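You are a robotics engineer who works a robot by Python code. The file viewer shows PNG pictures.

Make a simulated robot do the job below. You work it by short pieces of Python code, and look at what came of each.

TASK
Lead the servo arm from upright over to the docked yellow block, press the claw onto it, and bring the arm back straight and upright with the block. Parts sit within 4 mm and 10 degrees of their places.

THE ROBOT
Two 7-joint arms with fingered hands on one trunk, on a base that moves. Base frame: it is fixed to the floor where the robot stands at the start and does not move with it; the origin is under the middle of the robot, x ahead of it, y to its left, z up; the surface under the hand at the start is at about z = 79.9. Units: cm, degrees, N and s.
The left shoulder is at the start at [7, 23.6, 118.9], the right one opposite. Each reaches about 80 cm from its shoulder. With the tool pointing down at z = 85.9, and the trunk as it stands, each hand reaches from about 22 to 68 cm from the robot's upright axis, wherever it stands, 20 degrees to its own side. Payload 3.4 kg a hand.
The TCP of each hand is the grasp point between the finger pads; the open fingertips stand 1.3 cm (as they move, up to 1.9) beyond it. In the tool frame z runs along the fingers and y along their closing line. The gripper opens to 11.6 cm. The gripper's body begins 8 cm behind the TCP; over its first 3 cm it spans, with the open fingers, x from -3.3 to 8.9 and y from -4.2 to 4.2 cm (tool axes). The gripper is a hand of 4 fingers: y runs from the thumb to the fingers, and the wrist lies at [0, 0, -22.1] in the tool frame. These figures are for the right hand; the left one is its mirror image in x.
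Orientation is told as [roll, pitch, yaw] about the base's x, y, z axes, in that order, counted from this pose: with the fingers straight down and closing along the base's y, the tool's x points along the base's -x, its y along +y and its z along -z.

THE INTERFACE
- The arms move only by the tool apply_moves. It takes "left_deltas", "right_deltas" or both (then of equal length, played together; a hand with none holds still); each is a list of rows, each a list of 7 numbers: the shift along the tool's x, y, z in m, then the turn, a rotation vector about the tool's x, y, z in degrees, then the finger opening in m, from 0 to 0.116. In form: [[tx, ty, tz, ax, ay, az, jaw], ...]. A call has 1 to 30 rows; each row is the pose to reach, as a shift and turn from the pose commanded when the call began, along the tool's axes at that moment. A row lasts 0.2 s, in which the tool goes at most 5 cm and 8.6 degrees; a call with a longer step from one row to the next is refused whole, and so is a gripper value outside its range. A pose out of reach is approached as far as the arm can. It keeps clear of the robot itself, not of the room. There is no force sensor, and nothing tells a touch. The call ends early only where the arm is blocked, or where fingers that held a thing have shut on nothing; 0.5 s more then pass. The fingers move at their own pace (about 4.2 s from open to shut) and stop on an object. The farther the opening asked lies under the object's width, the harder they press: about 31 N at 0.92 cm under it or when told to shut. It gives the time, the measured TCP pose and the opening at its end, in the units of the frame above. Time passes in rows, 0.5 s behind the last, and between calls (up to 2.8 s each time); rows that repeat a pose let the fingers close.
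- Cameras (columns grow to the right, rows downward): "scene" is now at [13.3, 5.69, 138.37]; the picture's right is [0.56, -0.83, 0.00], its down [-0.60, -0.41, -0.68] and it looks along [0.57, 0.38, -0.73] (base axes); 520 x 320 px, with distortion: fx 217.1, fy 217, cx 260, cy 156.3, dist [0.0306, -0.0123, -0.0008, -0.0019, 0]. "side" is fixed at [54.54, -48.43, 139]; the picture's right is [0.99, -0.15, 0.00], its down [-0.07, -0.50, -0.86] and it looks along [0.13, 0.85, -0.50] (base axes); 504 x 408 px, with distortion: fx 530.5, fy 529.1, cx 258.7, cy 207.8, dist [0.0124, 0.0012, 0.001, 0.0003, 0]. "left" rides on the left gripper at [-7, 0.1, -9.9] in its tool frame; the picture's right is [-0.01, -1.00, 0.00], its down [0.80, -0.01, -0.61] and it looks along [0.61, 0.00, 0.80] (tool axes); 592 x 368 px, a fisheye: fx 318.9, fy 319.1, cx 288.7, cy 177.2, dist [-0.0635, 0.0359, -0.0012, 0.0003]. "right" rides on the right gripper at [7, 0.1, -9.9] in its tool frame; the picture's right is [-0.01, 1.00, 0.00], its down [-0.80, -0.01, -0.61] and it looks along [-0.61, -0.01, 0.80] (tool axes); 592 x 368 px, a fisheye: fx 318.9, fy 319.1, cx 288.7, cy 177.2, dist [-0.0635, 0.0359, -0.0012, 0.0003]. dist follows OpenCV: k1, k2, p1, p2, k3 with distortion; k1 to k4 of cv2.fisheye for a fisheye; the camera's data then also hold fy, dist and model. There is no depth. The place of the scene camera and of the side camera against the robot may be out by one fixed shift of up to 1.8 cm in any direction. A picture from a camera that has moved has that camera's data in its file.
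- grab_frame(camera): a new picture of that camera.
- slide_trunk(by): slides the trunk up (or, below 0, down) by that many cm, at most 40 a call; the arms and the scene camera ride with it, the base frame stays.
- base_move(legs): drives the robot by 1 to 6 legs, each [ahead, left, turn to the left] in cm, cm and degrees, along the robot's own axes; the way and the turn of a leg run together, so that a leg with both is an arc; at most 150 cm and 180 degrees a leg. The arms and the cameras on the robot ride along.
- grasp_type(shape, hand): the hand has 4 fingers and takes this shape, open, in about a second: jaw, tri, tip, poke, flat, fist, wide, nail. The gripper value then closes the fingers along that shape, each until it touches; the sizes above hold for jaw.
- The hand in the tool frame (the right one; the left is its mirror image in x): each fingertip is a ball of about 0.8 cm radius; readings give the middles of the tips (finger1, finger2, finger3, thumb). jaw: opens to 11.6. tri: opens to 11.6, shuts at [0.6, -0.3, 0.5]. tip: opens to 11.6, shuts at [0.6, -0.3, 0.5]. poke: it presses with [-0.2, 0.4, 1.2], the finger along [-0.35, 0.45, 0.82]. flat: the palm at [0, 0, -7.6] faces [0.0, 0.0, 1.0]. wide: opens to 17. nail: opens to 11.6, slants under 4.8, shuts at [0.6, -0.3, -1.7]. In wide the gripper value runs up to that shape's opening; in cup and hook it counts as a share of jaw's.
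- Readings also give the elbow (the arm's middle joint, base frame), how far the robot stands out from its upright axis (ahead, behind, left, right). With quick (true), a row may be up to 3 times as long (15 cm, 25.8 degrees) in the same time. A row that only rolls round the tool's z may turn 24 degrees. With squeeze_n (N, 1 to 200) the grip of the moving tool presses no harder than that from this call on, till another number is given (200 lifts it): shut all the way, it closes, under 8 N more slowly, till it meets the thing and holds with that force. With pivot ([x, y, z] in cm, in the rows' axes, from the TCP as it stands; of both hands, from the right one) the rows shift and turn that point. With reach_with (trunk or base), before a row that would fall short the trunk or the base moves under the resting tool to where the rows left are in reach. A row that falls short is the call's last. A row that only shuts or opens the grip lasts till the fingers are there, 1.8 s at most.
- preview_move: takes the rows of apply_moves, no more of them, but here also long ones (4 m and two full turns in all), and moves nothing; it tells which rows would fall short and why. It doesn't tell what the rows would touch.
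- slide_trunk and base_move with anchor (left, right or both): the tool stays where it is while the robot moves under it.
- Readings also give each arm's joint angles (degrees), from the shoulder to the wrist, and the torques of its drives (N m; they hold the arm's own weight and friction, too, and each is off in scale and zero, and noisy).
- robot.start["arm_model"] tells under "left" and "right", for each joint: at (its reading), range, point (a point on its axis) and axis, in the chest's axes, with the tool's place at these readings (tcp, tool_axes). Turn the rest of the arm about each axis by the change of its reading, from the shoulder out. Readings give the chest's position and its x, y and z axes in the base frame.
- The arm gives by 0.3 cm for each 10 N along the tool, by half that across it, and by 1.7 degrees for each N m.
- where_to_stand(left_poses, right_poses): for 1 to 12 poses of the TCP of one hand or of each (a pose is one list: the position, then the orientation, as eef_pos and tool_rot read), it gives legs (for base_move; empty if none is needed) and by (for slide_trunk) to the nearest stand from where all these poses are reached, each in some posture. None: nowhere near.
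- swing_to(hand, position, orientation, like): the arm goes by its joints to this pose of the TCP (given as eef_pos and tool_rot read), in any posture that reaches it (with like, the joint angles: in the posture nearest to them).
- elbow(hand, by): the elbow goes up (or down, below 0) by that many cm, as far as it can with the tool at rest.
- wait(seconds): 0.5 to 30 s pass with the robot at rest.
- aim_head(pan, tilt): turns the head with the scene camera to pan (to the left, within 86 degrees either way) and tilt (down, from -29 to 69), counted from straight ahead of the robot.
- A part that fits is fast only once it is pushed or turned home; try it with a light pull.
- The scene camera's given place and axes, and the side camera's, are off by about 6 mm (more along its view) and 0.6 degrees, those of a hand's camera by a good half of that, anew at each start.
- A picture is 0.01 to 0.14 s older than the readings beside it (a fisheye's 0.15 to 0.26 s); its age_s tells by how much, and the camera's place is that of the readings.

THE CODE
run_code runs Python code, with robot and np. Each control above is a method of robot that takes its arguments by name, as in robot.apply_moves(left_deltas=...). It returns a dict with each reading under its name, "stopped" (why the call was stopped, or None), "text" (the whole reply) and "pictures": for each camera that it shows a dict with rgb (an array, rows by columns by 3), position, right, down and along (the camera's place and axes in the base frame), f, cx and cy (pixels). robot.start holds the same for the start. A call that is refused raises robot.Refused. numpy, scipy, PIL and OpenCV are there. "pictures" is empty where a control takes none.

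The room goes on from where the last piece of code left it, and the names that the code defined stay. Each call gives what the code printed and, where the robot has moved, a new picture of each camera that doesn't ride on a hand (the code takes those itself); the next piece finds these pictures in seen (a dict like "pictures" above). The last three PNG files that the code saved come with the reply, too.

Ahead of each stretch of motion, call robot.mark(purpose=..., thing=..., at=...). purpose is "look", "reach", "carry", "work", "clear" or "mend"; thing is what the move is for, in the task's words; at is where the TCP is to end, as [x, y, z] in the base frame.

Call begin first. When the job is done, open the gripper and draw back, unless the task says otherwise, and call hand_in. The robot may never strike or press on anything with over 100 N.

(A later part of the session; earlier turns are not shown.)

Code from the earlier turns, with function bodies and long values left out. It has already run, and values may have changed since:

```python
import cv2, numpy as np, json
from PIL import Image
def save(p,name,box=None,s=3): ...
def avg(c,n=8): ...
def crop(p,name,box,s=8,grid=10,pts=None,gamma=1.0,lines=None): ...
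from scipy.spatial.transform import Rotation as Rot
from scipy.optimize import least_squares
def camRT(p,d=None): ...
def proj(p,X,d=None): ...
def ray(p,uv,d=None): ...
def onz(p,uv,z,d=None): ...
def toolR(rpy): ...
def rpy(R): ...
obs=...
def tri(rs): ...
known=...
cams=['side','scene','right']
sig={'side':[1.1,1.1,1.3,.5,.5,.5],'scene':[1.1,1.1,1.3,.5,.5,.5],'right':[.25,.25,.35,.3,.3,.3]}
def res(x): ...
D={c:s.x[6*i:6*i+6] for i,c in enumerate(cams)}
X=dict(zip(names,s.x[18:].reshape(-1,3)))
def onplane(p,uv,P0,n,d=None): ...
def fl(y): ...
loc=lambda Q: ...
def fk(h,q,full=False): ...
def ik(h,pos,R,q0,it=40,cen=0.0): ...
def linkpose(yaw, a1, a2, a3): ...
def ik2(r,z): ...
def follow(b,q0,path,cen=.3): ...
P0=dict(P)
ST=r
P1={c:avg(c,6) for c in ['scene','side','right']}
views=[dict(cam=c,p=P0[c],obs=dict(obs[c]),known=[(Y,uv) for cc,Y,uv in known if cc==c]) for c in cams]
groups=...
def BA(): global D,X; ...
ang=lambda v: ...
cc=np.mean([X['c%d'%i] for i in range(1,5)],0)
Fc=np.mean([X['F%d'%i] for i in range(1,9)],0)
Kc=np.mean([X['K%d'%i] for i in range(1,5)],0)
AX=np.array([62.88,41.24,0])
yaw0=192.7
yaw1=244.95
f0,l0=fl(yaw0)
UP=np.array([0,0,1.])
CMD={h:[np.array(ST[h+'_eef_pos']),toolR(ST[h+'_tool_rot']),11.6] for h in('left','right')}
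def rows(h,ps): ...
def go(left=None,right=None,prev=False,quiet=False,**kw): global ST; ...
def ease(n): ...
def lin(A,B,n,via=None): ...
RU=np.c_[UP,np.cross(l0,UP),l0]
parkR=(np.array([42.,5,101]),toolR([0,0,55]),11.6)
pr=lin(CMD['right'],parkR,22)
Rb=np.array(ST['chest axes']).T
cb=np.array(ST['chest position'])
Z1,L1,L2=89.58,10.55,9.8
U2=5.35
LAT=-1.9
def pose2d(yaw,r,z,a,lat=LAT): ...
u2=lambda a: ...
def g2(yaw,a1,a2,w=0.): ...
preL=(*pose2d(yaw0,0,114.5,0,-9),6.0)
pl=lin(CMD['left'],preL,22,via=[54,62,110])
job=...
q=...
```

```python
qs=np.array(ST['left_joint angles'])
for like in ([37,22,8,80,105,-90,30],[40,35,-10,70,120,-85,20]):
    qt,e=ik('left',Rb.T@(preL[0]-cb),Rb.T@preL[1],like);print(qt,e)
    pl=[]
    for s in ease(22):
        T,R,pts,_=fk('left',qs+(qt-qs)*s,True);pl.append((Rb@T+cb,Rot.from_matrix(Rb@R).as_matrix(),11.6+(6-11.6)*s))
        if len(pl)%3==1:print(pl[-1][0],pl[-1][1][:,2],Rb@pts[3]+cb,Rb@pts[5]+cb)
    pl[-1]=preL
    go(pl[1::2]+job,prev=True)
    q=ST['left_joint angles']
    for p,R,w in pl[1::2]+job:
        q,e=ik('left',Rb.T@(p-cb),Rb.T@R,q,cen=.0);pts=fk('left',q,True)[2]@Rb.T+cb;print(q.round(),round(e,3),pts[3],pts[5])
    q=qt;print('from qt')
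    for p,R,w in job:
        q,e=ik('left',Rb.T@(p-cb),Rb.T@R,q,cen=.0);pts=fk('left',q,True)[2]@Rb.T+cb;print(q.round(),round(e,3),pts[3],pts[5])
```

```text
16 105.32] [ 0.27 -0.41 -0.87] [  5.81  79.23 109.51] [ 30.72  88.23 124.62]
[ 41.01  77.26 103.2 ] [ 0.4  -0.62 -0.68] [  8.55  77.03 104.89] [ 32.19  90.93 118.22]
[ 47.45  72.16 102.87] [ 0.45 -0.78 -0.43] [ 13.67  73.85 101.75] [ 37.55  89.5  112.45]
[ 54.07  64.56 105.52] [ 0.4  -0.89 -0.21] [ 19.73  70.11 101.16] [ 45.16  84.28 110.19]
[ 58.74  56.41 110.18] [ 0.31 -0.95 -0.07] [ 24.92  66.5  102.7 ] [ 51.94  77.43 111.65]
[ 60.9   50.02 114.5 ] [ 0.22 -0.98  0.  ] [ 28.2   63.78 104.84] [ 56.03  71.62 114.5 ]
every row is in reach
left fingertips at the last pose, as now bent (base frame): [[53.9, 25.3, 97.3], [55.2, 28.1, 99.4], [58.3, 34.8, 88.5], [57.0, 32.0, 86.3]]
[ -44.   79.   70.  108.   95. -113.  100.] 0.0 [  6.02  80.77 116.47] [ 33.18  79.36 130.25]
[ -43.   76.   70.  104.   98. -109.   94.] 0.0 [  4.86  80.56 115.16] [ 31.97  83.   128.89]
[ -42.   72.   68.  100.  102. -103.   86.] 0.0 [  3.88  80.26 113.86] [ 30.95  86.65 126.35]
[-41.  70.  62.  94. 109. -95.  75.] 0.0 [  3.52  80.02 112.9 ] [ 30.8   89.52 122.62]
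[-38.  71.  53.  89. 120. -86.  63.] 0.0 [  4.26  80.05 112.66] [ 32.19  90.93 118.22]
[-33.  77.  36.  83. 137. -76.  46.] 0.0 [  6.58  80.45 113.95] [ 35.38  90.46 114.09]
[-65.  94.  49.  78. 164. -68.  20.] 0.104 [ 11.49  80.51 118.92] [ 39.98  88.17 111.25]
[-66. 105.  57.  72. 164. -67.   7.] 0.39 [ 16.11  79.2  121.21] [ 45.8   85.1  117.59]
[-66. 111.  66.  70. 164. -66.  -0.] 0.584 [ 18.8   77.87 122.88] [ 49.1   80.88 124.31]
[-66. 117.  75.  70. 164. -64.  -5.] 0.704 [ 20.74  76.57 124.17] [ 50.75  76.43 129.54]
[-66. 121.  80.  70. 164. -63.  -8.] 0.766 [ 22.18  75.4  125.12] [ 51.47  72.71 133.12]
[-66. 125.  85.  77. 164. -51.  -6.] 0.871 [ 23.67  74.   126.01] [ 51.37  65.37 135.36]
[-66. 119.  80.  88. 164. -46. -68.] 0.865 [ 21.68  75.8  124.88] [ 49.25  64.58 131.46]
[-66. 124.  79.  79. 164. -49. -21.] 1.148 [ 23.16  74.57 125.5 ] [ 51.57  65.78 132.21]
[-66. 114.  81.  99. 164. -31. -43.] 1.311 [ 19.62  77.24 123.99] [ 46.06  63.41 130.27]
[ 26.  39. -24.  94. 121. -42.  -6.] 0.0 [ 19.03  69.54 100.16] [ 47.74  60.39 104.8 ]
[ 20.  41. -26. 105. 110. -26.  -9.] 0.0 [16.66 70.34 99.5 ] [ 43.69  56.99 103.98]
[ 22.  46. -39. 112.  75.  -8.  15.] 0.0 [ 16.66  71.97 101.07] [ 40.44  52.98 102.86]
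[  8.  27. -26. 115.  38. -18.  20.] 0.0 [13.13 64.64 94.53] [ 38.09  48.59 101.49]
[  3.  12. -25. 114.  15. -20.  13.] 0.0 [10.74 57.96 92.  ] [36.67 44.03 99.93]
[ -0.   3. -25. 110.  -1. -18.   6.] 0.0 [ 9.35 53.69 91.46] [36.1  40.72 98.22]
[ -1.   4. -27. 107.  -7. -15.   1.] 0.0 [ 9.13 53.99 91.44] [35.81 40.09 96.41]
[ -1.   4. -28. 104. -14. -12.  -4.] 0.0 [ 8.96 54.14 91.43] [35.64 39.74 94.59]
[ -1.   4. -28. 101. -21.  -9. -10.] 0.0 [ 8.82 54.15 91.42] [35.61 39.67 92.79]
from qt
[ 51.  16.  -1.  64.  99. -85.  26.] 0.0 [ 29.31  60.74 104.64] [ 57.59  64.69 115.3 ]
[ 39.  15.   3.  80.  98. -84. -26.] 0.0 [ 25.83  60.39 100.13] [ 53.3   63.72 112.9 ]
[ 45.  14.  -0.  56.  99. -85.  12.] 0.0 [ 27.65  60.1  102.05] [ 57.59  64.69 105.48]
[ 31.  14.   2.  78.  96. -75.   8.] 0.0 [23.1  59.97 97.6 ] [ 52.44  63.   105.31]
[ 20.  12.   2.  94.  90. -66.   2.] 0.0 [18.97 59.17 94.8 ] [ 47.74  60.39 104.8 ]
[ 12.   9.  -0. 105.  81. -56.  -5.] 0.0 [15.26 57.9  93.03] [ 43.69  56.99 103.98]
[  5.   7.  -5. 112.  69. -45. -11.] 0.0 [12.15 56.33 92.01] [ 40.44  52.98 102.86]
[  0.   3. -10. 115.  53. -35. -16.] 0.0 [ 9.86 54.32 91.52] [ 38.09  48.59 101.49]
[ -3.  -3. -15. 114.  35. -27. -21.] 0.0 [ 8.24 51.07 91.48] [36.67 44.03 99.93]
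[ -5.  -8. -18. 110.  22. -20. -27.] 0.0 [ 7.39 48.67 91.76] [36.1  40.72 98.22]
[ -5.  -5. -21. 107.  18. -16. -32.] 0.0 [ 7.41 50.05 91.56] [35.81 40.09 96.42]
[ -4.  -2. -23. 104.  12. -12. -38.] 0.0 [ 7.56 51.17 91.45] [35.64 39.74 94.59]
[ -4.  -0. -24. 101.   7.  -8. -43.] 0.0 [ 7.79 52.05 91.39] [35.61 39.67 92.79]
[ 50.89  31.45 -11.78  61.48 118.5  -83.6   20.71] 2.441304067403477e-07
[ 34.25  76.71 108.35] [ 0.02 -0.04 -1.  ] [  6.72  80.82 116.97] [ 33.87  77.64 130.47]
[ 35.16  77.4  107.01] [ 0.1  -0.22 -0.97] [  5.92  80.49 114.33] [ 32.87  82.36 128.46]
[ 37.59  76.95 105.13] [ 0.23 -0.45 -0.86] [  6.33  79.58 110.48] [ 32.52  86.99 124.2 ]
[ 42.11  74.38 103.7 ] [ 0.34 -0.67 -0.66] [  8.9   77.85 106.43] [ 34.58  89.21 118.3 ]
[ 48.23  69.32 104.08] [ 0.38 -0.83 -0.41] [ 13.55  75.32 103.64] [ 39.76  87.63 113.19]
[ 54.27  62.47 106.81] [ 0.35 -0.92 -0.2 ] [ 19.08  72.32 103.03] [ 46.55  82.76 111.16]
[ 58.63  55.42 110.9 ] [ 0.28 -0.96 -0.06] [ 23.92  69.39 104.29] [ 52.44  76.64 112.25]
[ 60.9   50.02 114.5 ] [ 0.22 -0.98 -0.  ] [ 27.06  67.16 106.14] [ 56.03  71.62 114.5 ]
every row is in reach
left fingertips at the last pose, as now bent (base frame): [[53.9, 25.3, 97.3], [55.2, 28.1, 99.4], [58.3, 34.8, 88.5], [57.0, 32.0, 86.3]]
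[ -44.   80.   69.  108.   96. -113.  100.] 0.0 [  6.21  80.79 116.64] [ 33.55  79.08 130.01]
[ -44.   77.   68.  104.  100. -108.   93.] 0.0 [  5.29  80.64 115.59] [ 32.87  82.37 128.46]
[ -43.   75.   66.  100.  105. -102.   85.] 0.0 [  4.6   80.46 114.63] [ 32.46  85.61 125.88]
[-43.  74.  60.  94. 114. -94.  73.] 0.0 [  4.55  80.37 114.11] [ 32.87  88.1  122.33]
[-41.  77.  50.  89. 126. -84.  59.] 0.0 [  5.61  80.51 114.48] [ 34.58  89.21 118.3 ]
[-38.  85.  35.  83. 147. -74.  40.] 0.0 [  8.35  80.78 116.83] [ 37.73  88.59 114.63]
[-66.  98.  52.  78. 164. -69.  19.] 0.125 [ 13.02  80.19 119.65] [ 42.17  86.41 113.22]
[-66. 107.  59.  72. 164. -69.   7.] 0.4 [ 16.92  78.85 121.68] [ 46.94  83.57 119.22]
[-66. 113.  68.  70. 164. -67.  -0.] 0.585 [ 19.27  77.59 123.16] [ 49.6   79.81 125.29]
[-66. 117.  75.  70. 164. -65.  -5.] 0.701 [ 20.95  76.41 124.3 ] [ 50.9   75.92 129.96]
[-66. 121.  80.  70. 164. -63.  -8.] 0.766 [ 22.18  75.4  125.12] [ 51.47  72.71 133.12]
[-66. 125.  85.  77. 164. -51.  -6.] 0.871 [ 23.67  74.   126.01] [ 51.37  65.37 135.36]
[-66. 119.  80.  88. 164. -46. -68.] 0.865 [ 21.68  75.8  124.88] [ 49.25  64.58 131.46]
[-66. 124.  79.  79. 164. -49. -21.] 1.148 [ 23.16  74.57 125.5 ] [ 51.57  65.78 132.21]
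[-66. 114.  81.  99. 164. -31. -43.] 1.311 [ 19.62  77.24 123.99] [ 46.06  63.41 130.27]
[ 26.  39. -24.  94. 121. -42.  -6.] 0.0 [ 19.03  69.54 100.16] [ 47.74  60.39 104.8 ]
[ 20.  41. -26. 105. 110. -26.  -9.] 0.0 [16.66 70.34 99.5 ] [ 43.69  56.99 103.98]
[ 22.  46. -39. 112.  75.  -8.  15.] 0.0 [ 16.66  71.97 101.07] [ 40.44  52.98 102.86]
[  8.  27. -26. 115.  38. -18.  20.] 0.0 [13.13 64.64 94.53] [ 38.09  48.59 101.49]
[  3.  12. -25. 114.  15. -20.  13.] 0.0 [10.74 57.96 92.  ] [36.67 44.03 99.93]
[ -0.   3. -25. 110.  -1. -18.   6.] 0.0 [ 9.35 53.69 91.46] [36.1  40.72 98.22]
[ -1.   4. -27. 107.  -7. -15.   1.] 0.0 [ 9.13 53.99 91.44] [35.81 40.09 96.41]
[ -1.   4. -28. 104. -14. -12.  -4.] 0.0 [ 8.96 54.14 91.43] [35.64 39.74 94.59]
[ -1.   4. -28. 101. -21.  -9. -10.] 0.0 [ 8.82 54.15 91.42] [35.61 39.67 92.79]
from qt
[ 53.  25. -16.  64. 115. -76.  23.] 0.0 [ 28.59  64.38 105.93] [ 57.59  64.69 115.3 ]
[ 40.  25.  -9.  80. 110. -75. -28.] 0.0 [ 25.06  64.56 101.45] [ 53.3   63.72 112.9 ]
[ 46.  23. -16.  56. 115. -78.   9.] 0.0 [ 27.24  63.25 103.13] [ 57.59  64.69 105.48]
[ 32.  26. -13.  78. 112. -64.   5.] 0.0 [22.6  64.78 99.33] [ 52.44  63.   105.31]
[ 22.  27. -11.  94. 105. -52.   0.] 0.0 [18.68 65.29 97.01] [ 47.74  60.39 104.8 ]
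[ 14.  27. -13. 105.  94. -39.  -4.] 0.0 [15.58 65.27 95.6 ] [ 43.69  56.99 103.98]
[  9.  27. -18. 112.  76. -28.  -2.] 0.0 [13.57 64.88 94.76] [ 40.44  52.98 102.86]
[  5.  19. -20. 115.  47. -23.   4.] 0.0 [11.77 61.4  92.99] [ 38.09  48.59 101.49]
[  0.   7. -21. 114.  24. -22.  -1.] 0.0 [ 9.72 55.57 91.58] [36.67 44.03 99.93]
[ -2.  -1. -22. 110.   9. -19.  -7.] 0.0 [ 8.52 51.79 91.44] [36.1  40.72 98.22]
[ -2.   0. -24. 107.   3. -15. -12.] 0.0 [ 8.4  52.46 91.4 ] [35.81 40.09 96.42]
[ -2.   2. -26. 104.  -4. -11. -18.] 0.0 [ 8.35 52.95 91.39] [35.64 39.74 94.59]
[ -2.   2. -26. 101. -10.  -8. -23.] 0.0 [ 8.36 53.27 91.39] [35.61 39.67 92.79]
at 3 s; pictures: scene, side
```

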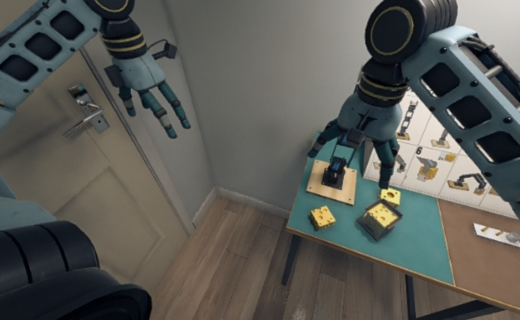

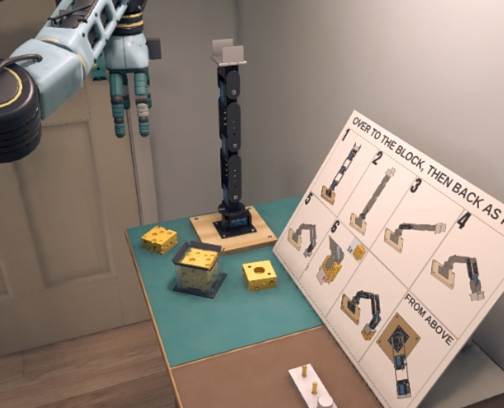

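```python
print('keyhole',tri([ray(P0['scene'],(51,92),D['scene']),ray(P1['scene'],(100,122.5),D['scene'])]))
r=go(pl+job[:3]+job[4::2],pr+[pr[-1]]*8,prev=True)
if r['text'].startswith('every'):
    robot.mark(purpose='reach',thing='servo arm',at=list(map(float,preL[0])))
    go(pl,pr)
    P2={c:avg(c,6) for c in ['scene','side','right','left']};ST2=ST
    save(P2['left'],'a.png',s=2.5);save(P2['right'],'b.png',s=2);save(P2['side'],'c.png',(130,0,330,220),s=5)
```

```text
keyhole [ 31.55 104.7   96.66]
left hand would fall short: row 14, 15, 16, 17, 18, 19, 20, 21, 22, 23, 24, 25, 26, 27, 28, 29, 30 (row 14: joint 1, 5 at its end (1 is at the shoulder); short by 1.6 cm and 3.0 degrees; another posture of the arm reaches the last pose; with reach_with the robot looks for a place from which the rows are in reach)
left fingertips at the last pose, as now bent (base frame): [[53.9, 25.3, 97.3], [55.2, 28.1, 99.4], [58.3, 34.8, 88.5], [57.0, 32.0, 86.3]]
right fingertips at the last pose, as now bent (base frame): [[35.4, 7.1, 100.5], [37.6, 10.2, 100.5], [48.4, 2.7, 100.5], [46.2, -0.5, 100.5]]
at 3 s; pictures: scene, side
```

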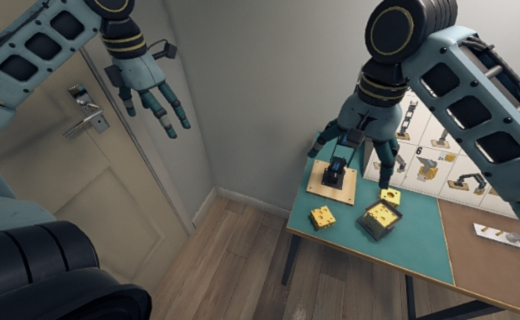

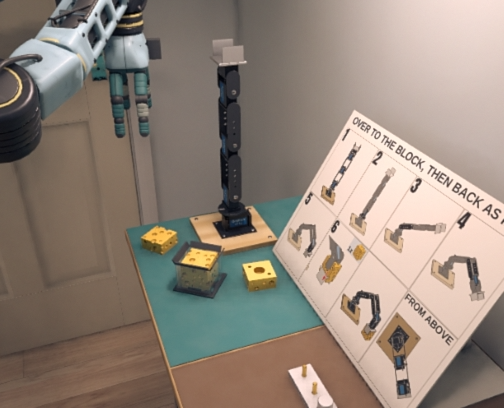

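```python
robot.mark(purpose='clear',thing='servo arm',at=list(map(float,parkR[0])))
go(right=lin(CMD['right'],parkR,12))
robot.mark(purpose='reach',thing='claw of the servo arm',at=list(map(float,preL[0])))
o=list(map(float,rpy(preL[1])));print(o,np.abs(toolR(o)-preL[1]).max())
r=robot.swing_to(hand='left',position=list(map(float,preL[0])),orientation=o,like=[49,25,-4,61,109,-88,22]);ST=r
print(r['text'])
CMD['left']=[preL[0],preL[1],11.6]
P2={c:avg(c,6) for c in ['scene','side','right','left']};ST2=ST
save(P2['left'],'a.png',s=2.5);save(P2['right'],'b.png',s=2);save(P2['side'],'c.png',(130,0,330,220),s=5)
```

```text
right pos [41.99, 5.11, 100.99] err(tool) [-0.08  0.07  0.01] [-0.  -0.2 -0.3] w 11.59 
 q [81.1, 63.9, -72.2, 117.0, 91.0, -100.2, -92.7] 
 tau [9.76, 1.53, 4.72, -1.78, 0.18, -0.3, -0.04] 
 tips [[1.89, 6.62, 0.46], [-1.92, 6.59, 0.47], [-1.9, -6.59, 0.48], [1.9, -6.6, 0.54]] elbow [21.31, -17.19, 117.49] chest [0.33, 30.0, 118.94]
[-77.29999999999997, -90.0, 0.0] 5.273559366969494e-16
time_s: 11.3
left_eef_pos: [60.97, 50.01, 114.51]
left_tool_rot: [-120.3, -89.9, 43.1]
left_grip_width: 11.6
left_shape: jaw
left_fingertips: [[-1.94, 6.62, 0.5], [1.91, 6.57, 0.55], [1.94, -6.6, 0.51], [-1.92, -6.62, 0.47]]
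left_joint angles: [100.7, 51.6, -117.1, 63.8, 19.9, 69.0, 165.4]
left_joint torques: [9.92, -1.1, 8.07, -1.02, 1.06, 0.26, -0.07]
left_elbow: [25.75, 73.25, 121.14]
right_eef_pos: [42.0, 4.87, 101.03]
right_tool_rot: [0.0, -0.3, 55.2]
right_grip_width: 11.59
right_shape: jaw
right_fingertips: [[1.89, 6.62, 0.46], [-1.92, 6.59, 0.47], [-1.9, -6.59, 0.48], [1.9, -6.6, 0.54]]
right_joint angles: [82.9, 64.4, -73.8, 117.4, 91.8, -99.8, -92.6]
right_joint torques: [9.49, 1.01, 4.19, -2.09, 0.08, -0.17, -0.06]
right_elbow: [21.5, -16.87, 117.77]
trunk travel left (down, up): [-69.6, 24.4]
robot x, y, heading: [0.07, 29.79, 0.2]
stands out: [68.5, 26.3, 50.5, 54.0]
chest position: [0.37, 29.97, 118.72]
chest axes: [[1.0, -0.0003, -0.0028], [0.0003, 1.0, -0.0002], [0.0028, 0.0002, 1.0]]
head pan, tilt: [34.1, 46.6]
at 11 s; pictures: scene, side, a.png, b.png, c.png
```

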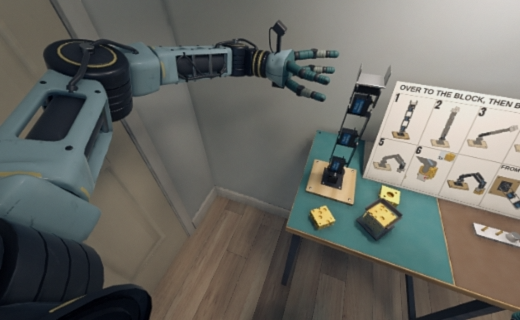

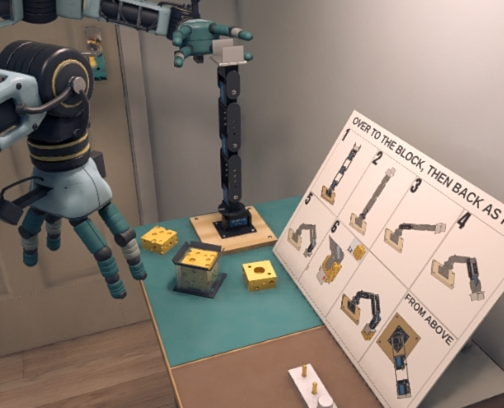

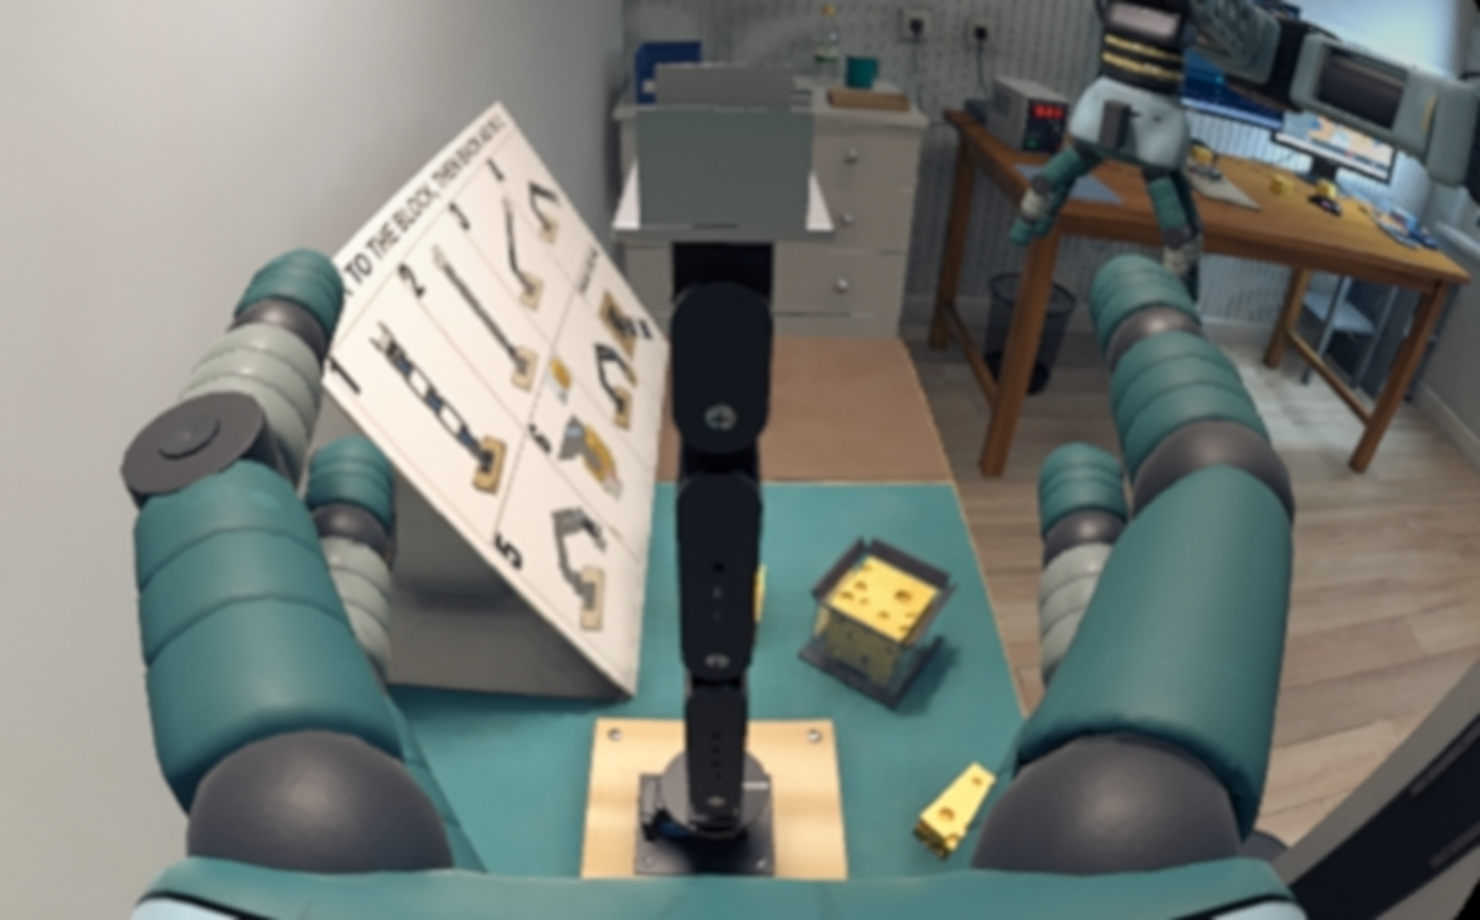

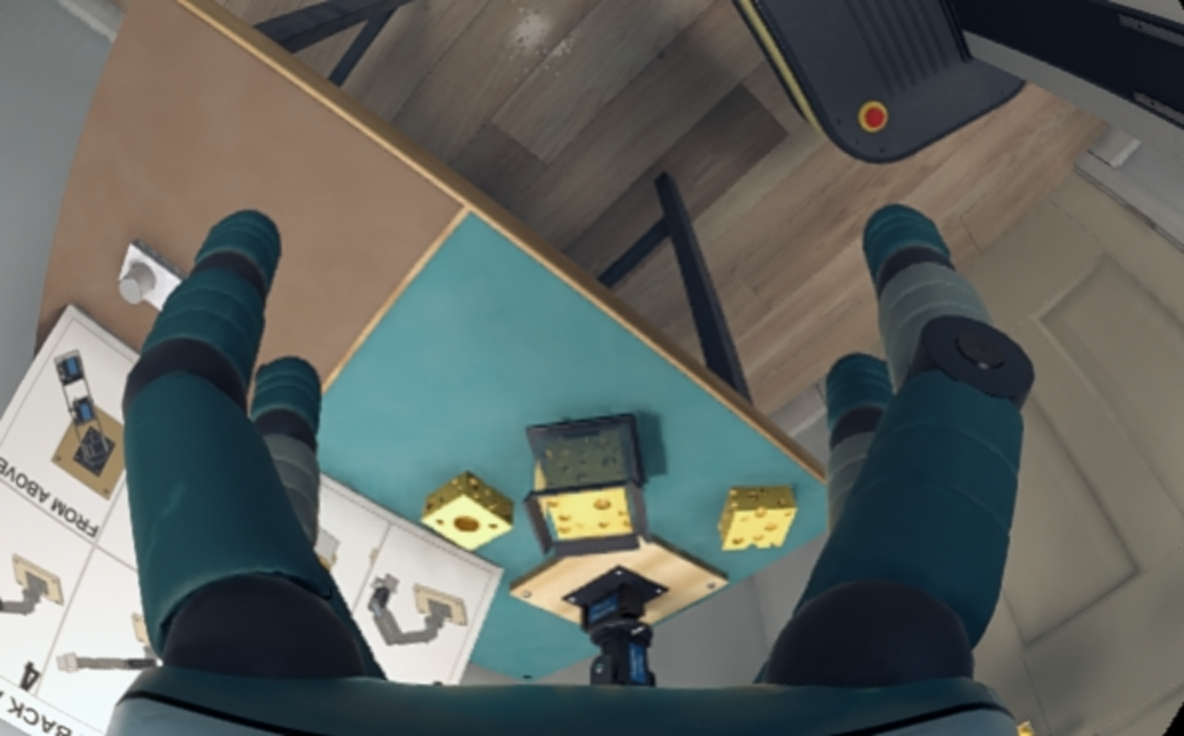

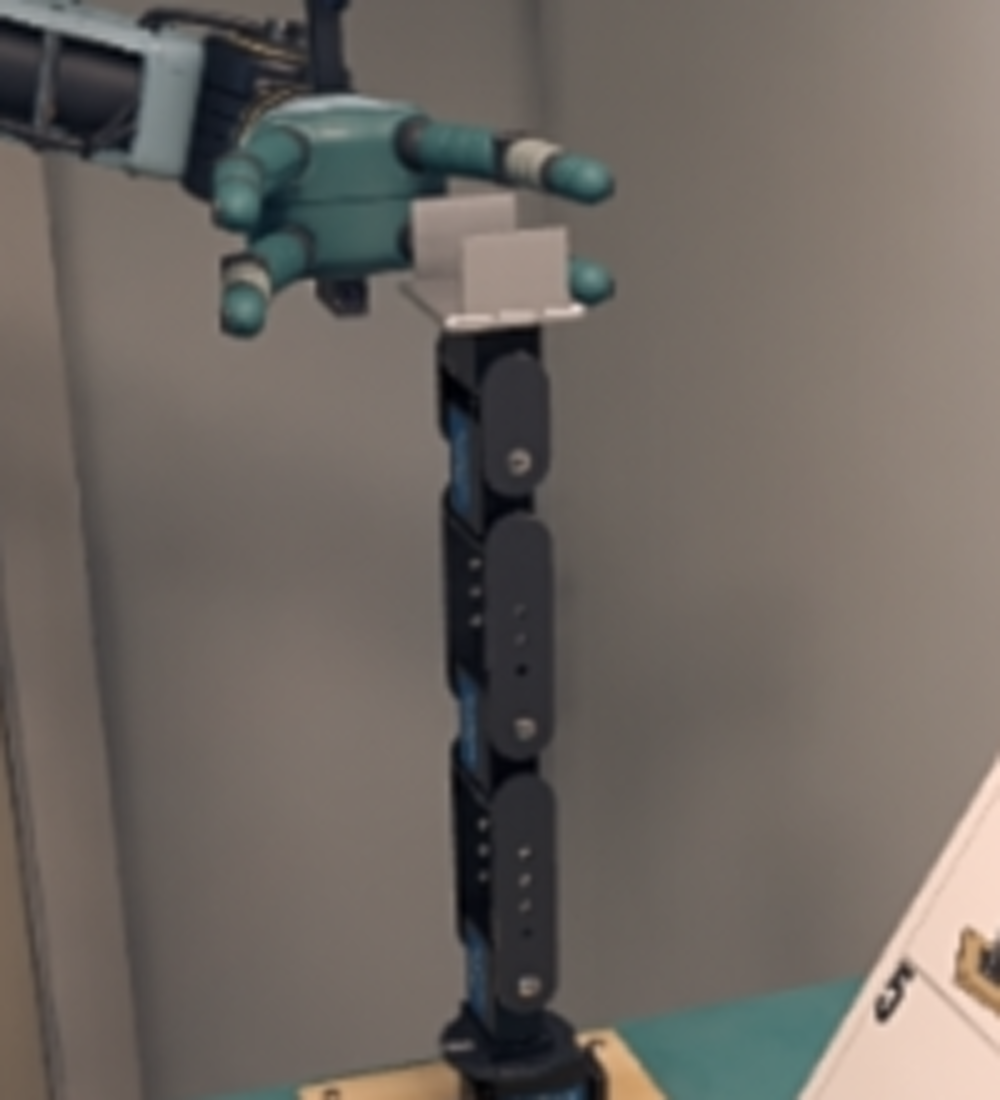

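```python
allp=np.array(list(X.values()))
jl=np.array([AX+UP*z-2.72*l0 for z in (Z1,Z1+L1,Z1+L1+L2)])
pp=proj(P2['left'],np.r_[allp,jl])
crop(P2['left'],'a.png',(230,15,350,200),8,gamma=.6,pts=pp)
crop(P2['left'],'b.png',(225,195,405,360),8,gamma=.6,pts=pp)
crop(P2['right'],'c.png',(200,195,410,345),7,gamma=.6,pts=proj(P2['right'],allp,D['right']))
go(job+job[::-1],prev=True)
```

```text
every row is in reach
left fingertips at the last pose, as now bent (base frame): [[69.0, 44.1, 117.2], [69.0, 44.1, 113.4], [56.1, 41.2, 113.4], [56.1, 41.2, 117.2]]
at 11 s; pictures: scene, side, a.png, b.png, c.png
```

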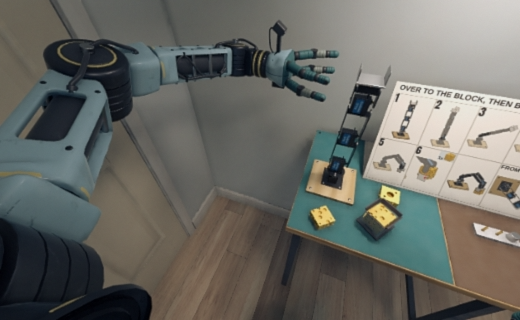

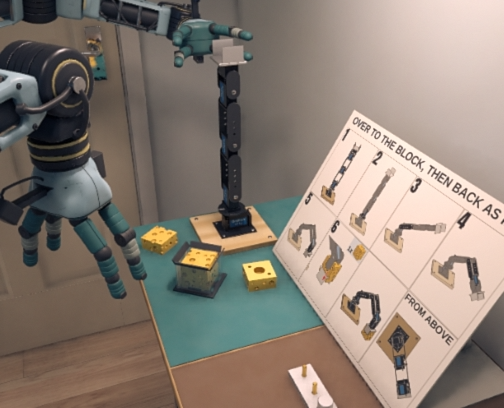

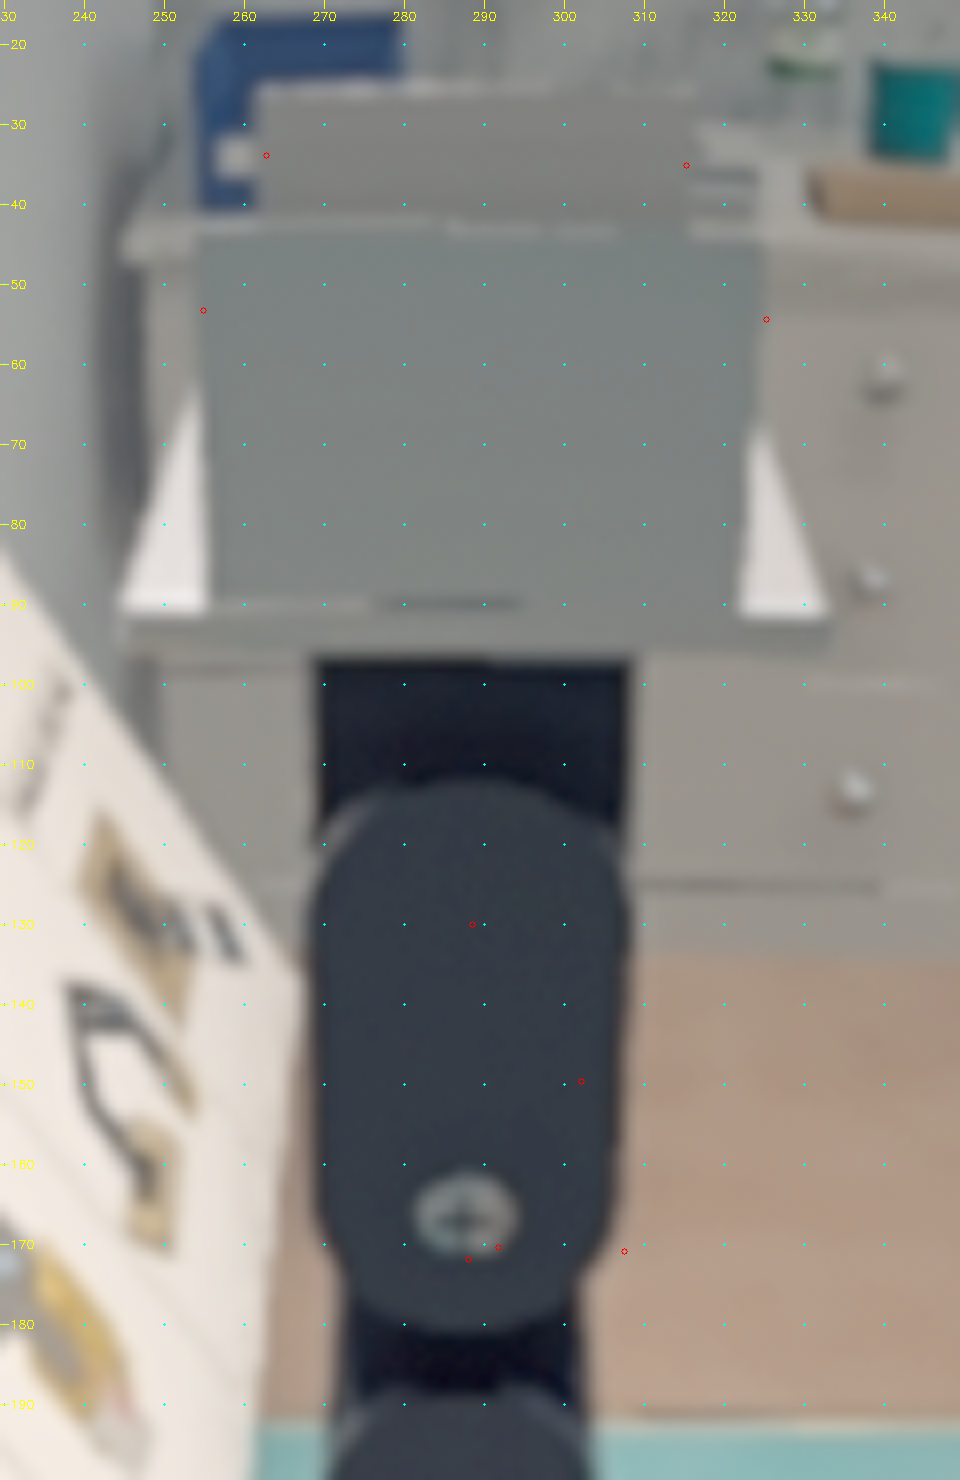

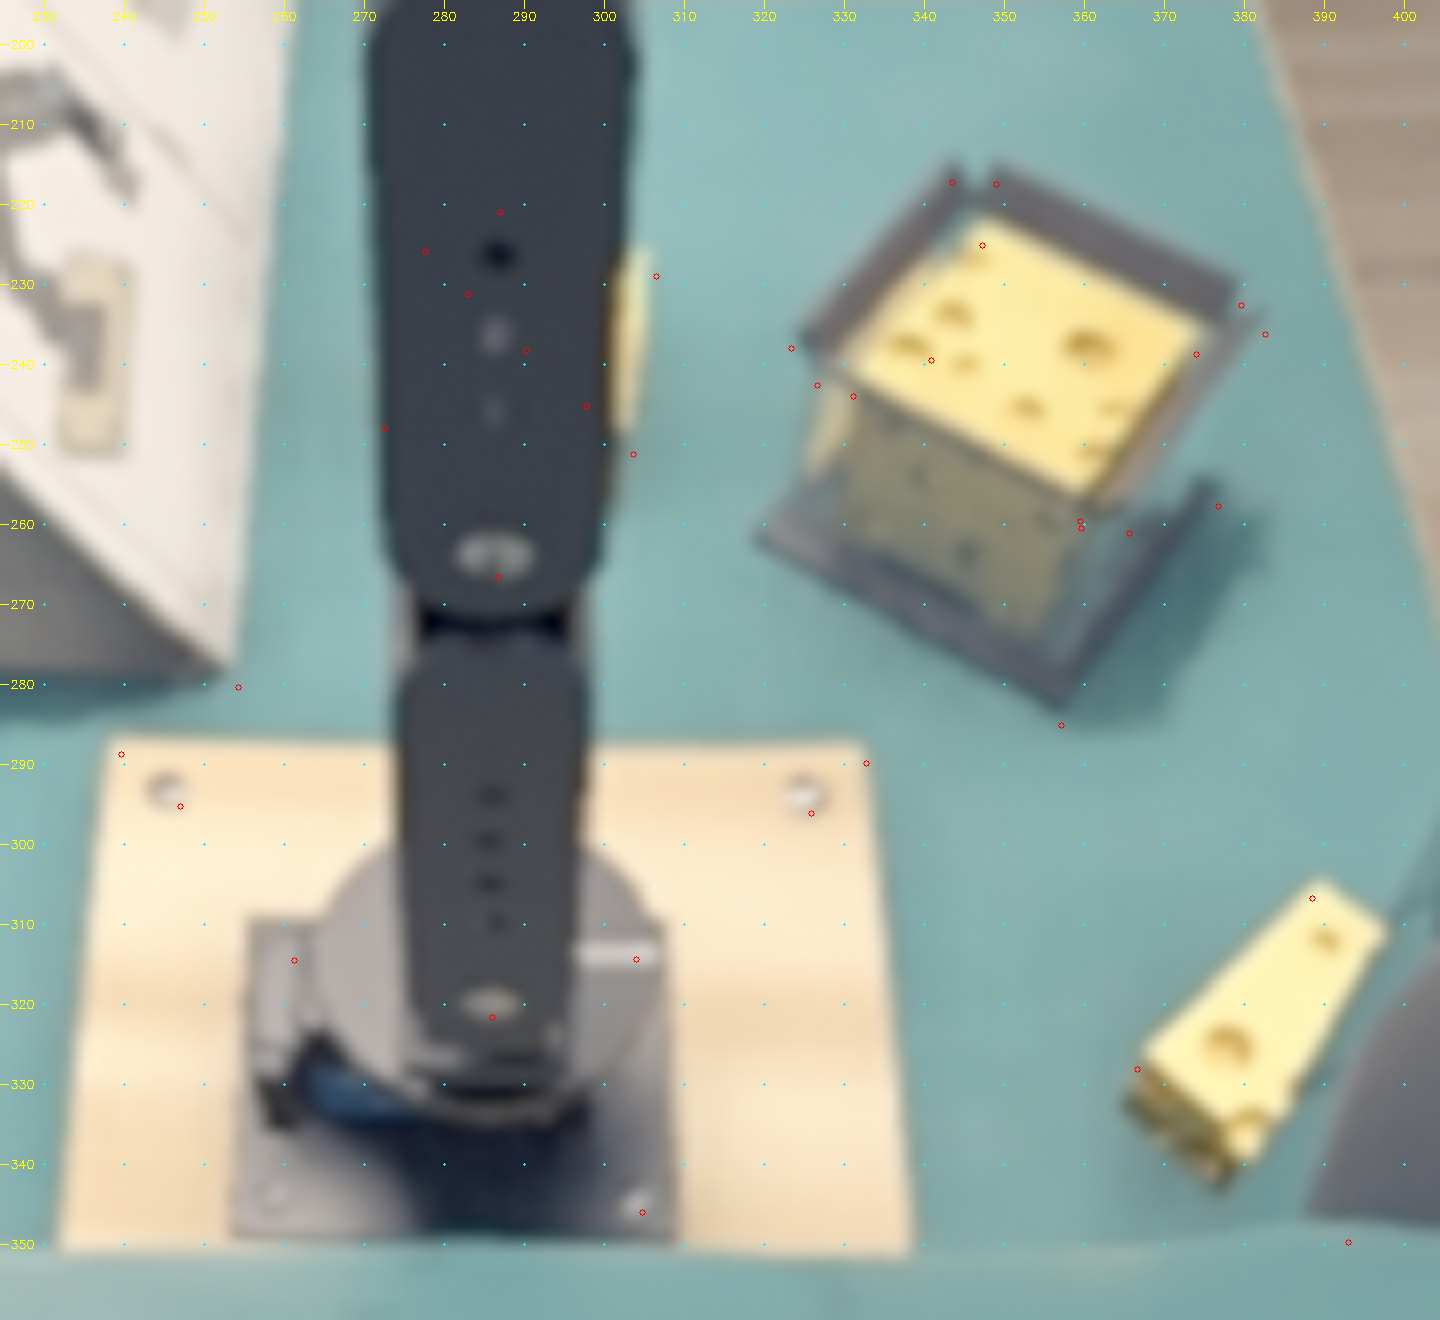

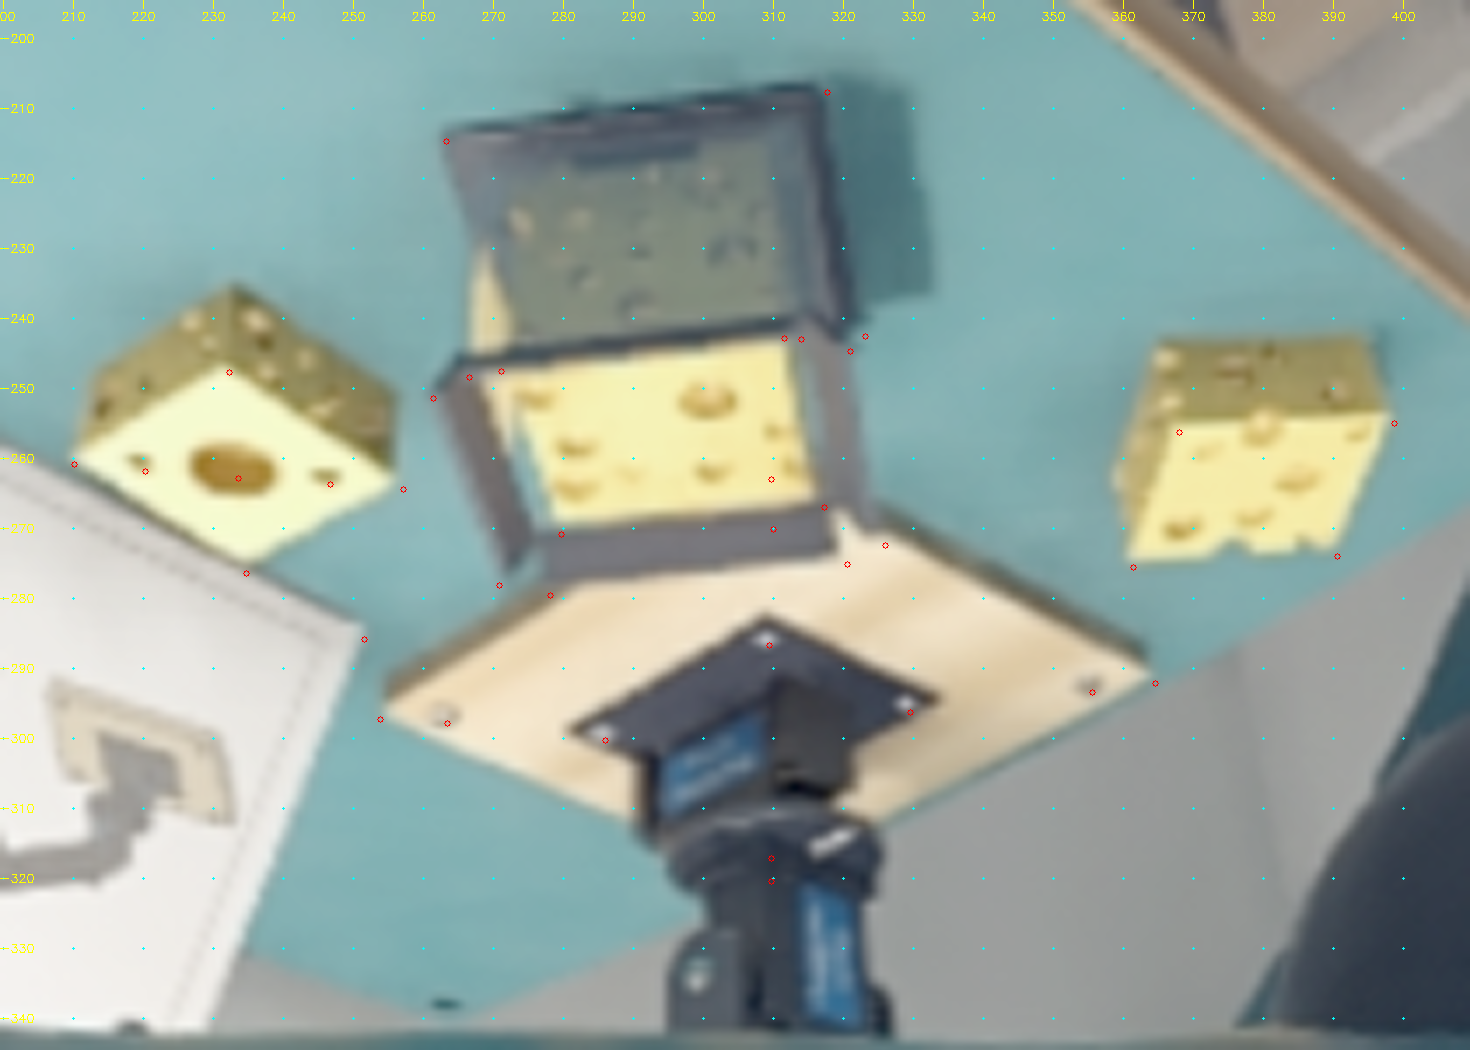

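```python
def tips(h,S): return np.array(S[h+'_eef_pos'])+np.array(S[h+'_fingertips'])@toolR(S[h+'_tool_rot']).T
def balls(p,C,d=None,r=.8):
    R,t=camRT(p,d);L=[]
    for c in C:
        v=c-t;v/=np.linalg.norm(v);a=np.cross(v,[.1,.2,1]);a/=np.linalg.norm(a);b=np.cross(v,a)
        th=np.linspace(0,2*np.pi,25);uv=proj(p,c+r*(np.outer(np.cos(th),a)+np.outer(np.sin(th),b)),d);L+=list(zip(uv[:-1:2],uv[1::2]))
    return L
tL=tips('left',ST2)
crop(P2['left'],'a1.png',(85,90,170,215),7,gamma=.7,lines=balls(P2['left'],tL))
crop(P2['left'],'a2.png',(405,90,490,215),7,gamma=.7,lines=balls(P2['left'],tL))
def hcat(fs,name):
    ims=[np.array(Image.open(f)) for f in fs];h=max(i.shape[0] for i in ims)
    Image.fromarray(np.hstack([np.pad(i,((0,h-i.shape[0]),(0,4),(0,0))) for i in ims])).save(name)
    import os
    for f in fs:os.remove(f)
hcat(['a1.png','a2.png'],'a.png')
crop(P2['side'],'b.png',(165,15,265,80),12,gamma=.7,lines=balls(P2['side'],tL,D['side']))
crop(P2['scene'],'c.png',(290,40,400,120),12,gamma=.7,lines=balls(P2['scene'],tL,D['scene']),pts=proj(P2['scene'],allp,D['scene']))
print(proj(P2['left'],tL),proj(P2['side'],tL,D['side']),proj(P2['scene'],tL,D['scene']))
print(toolR(ST2['left_tool_rot']).T@(P2['left']['position']-ST2['left_eef_pos']))
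```

```text
[[123.41 124.95]
 [146.4  197.05]
 [427.68 200.71]
 [451.58 128.87]] [[247.75  35.02]
 [247.66  56.25]
 [178.55  62.69]
 [176.84  40.64]] [[335.43  53.08]
 [331.61  69.65]
 [321.87  97.04]
 [325.78  79.2 ]]
[-7.2  -0.01 -9.8 ]
at 11 s; pictures: a.png, b.png, c.png
```

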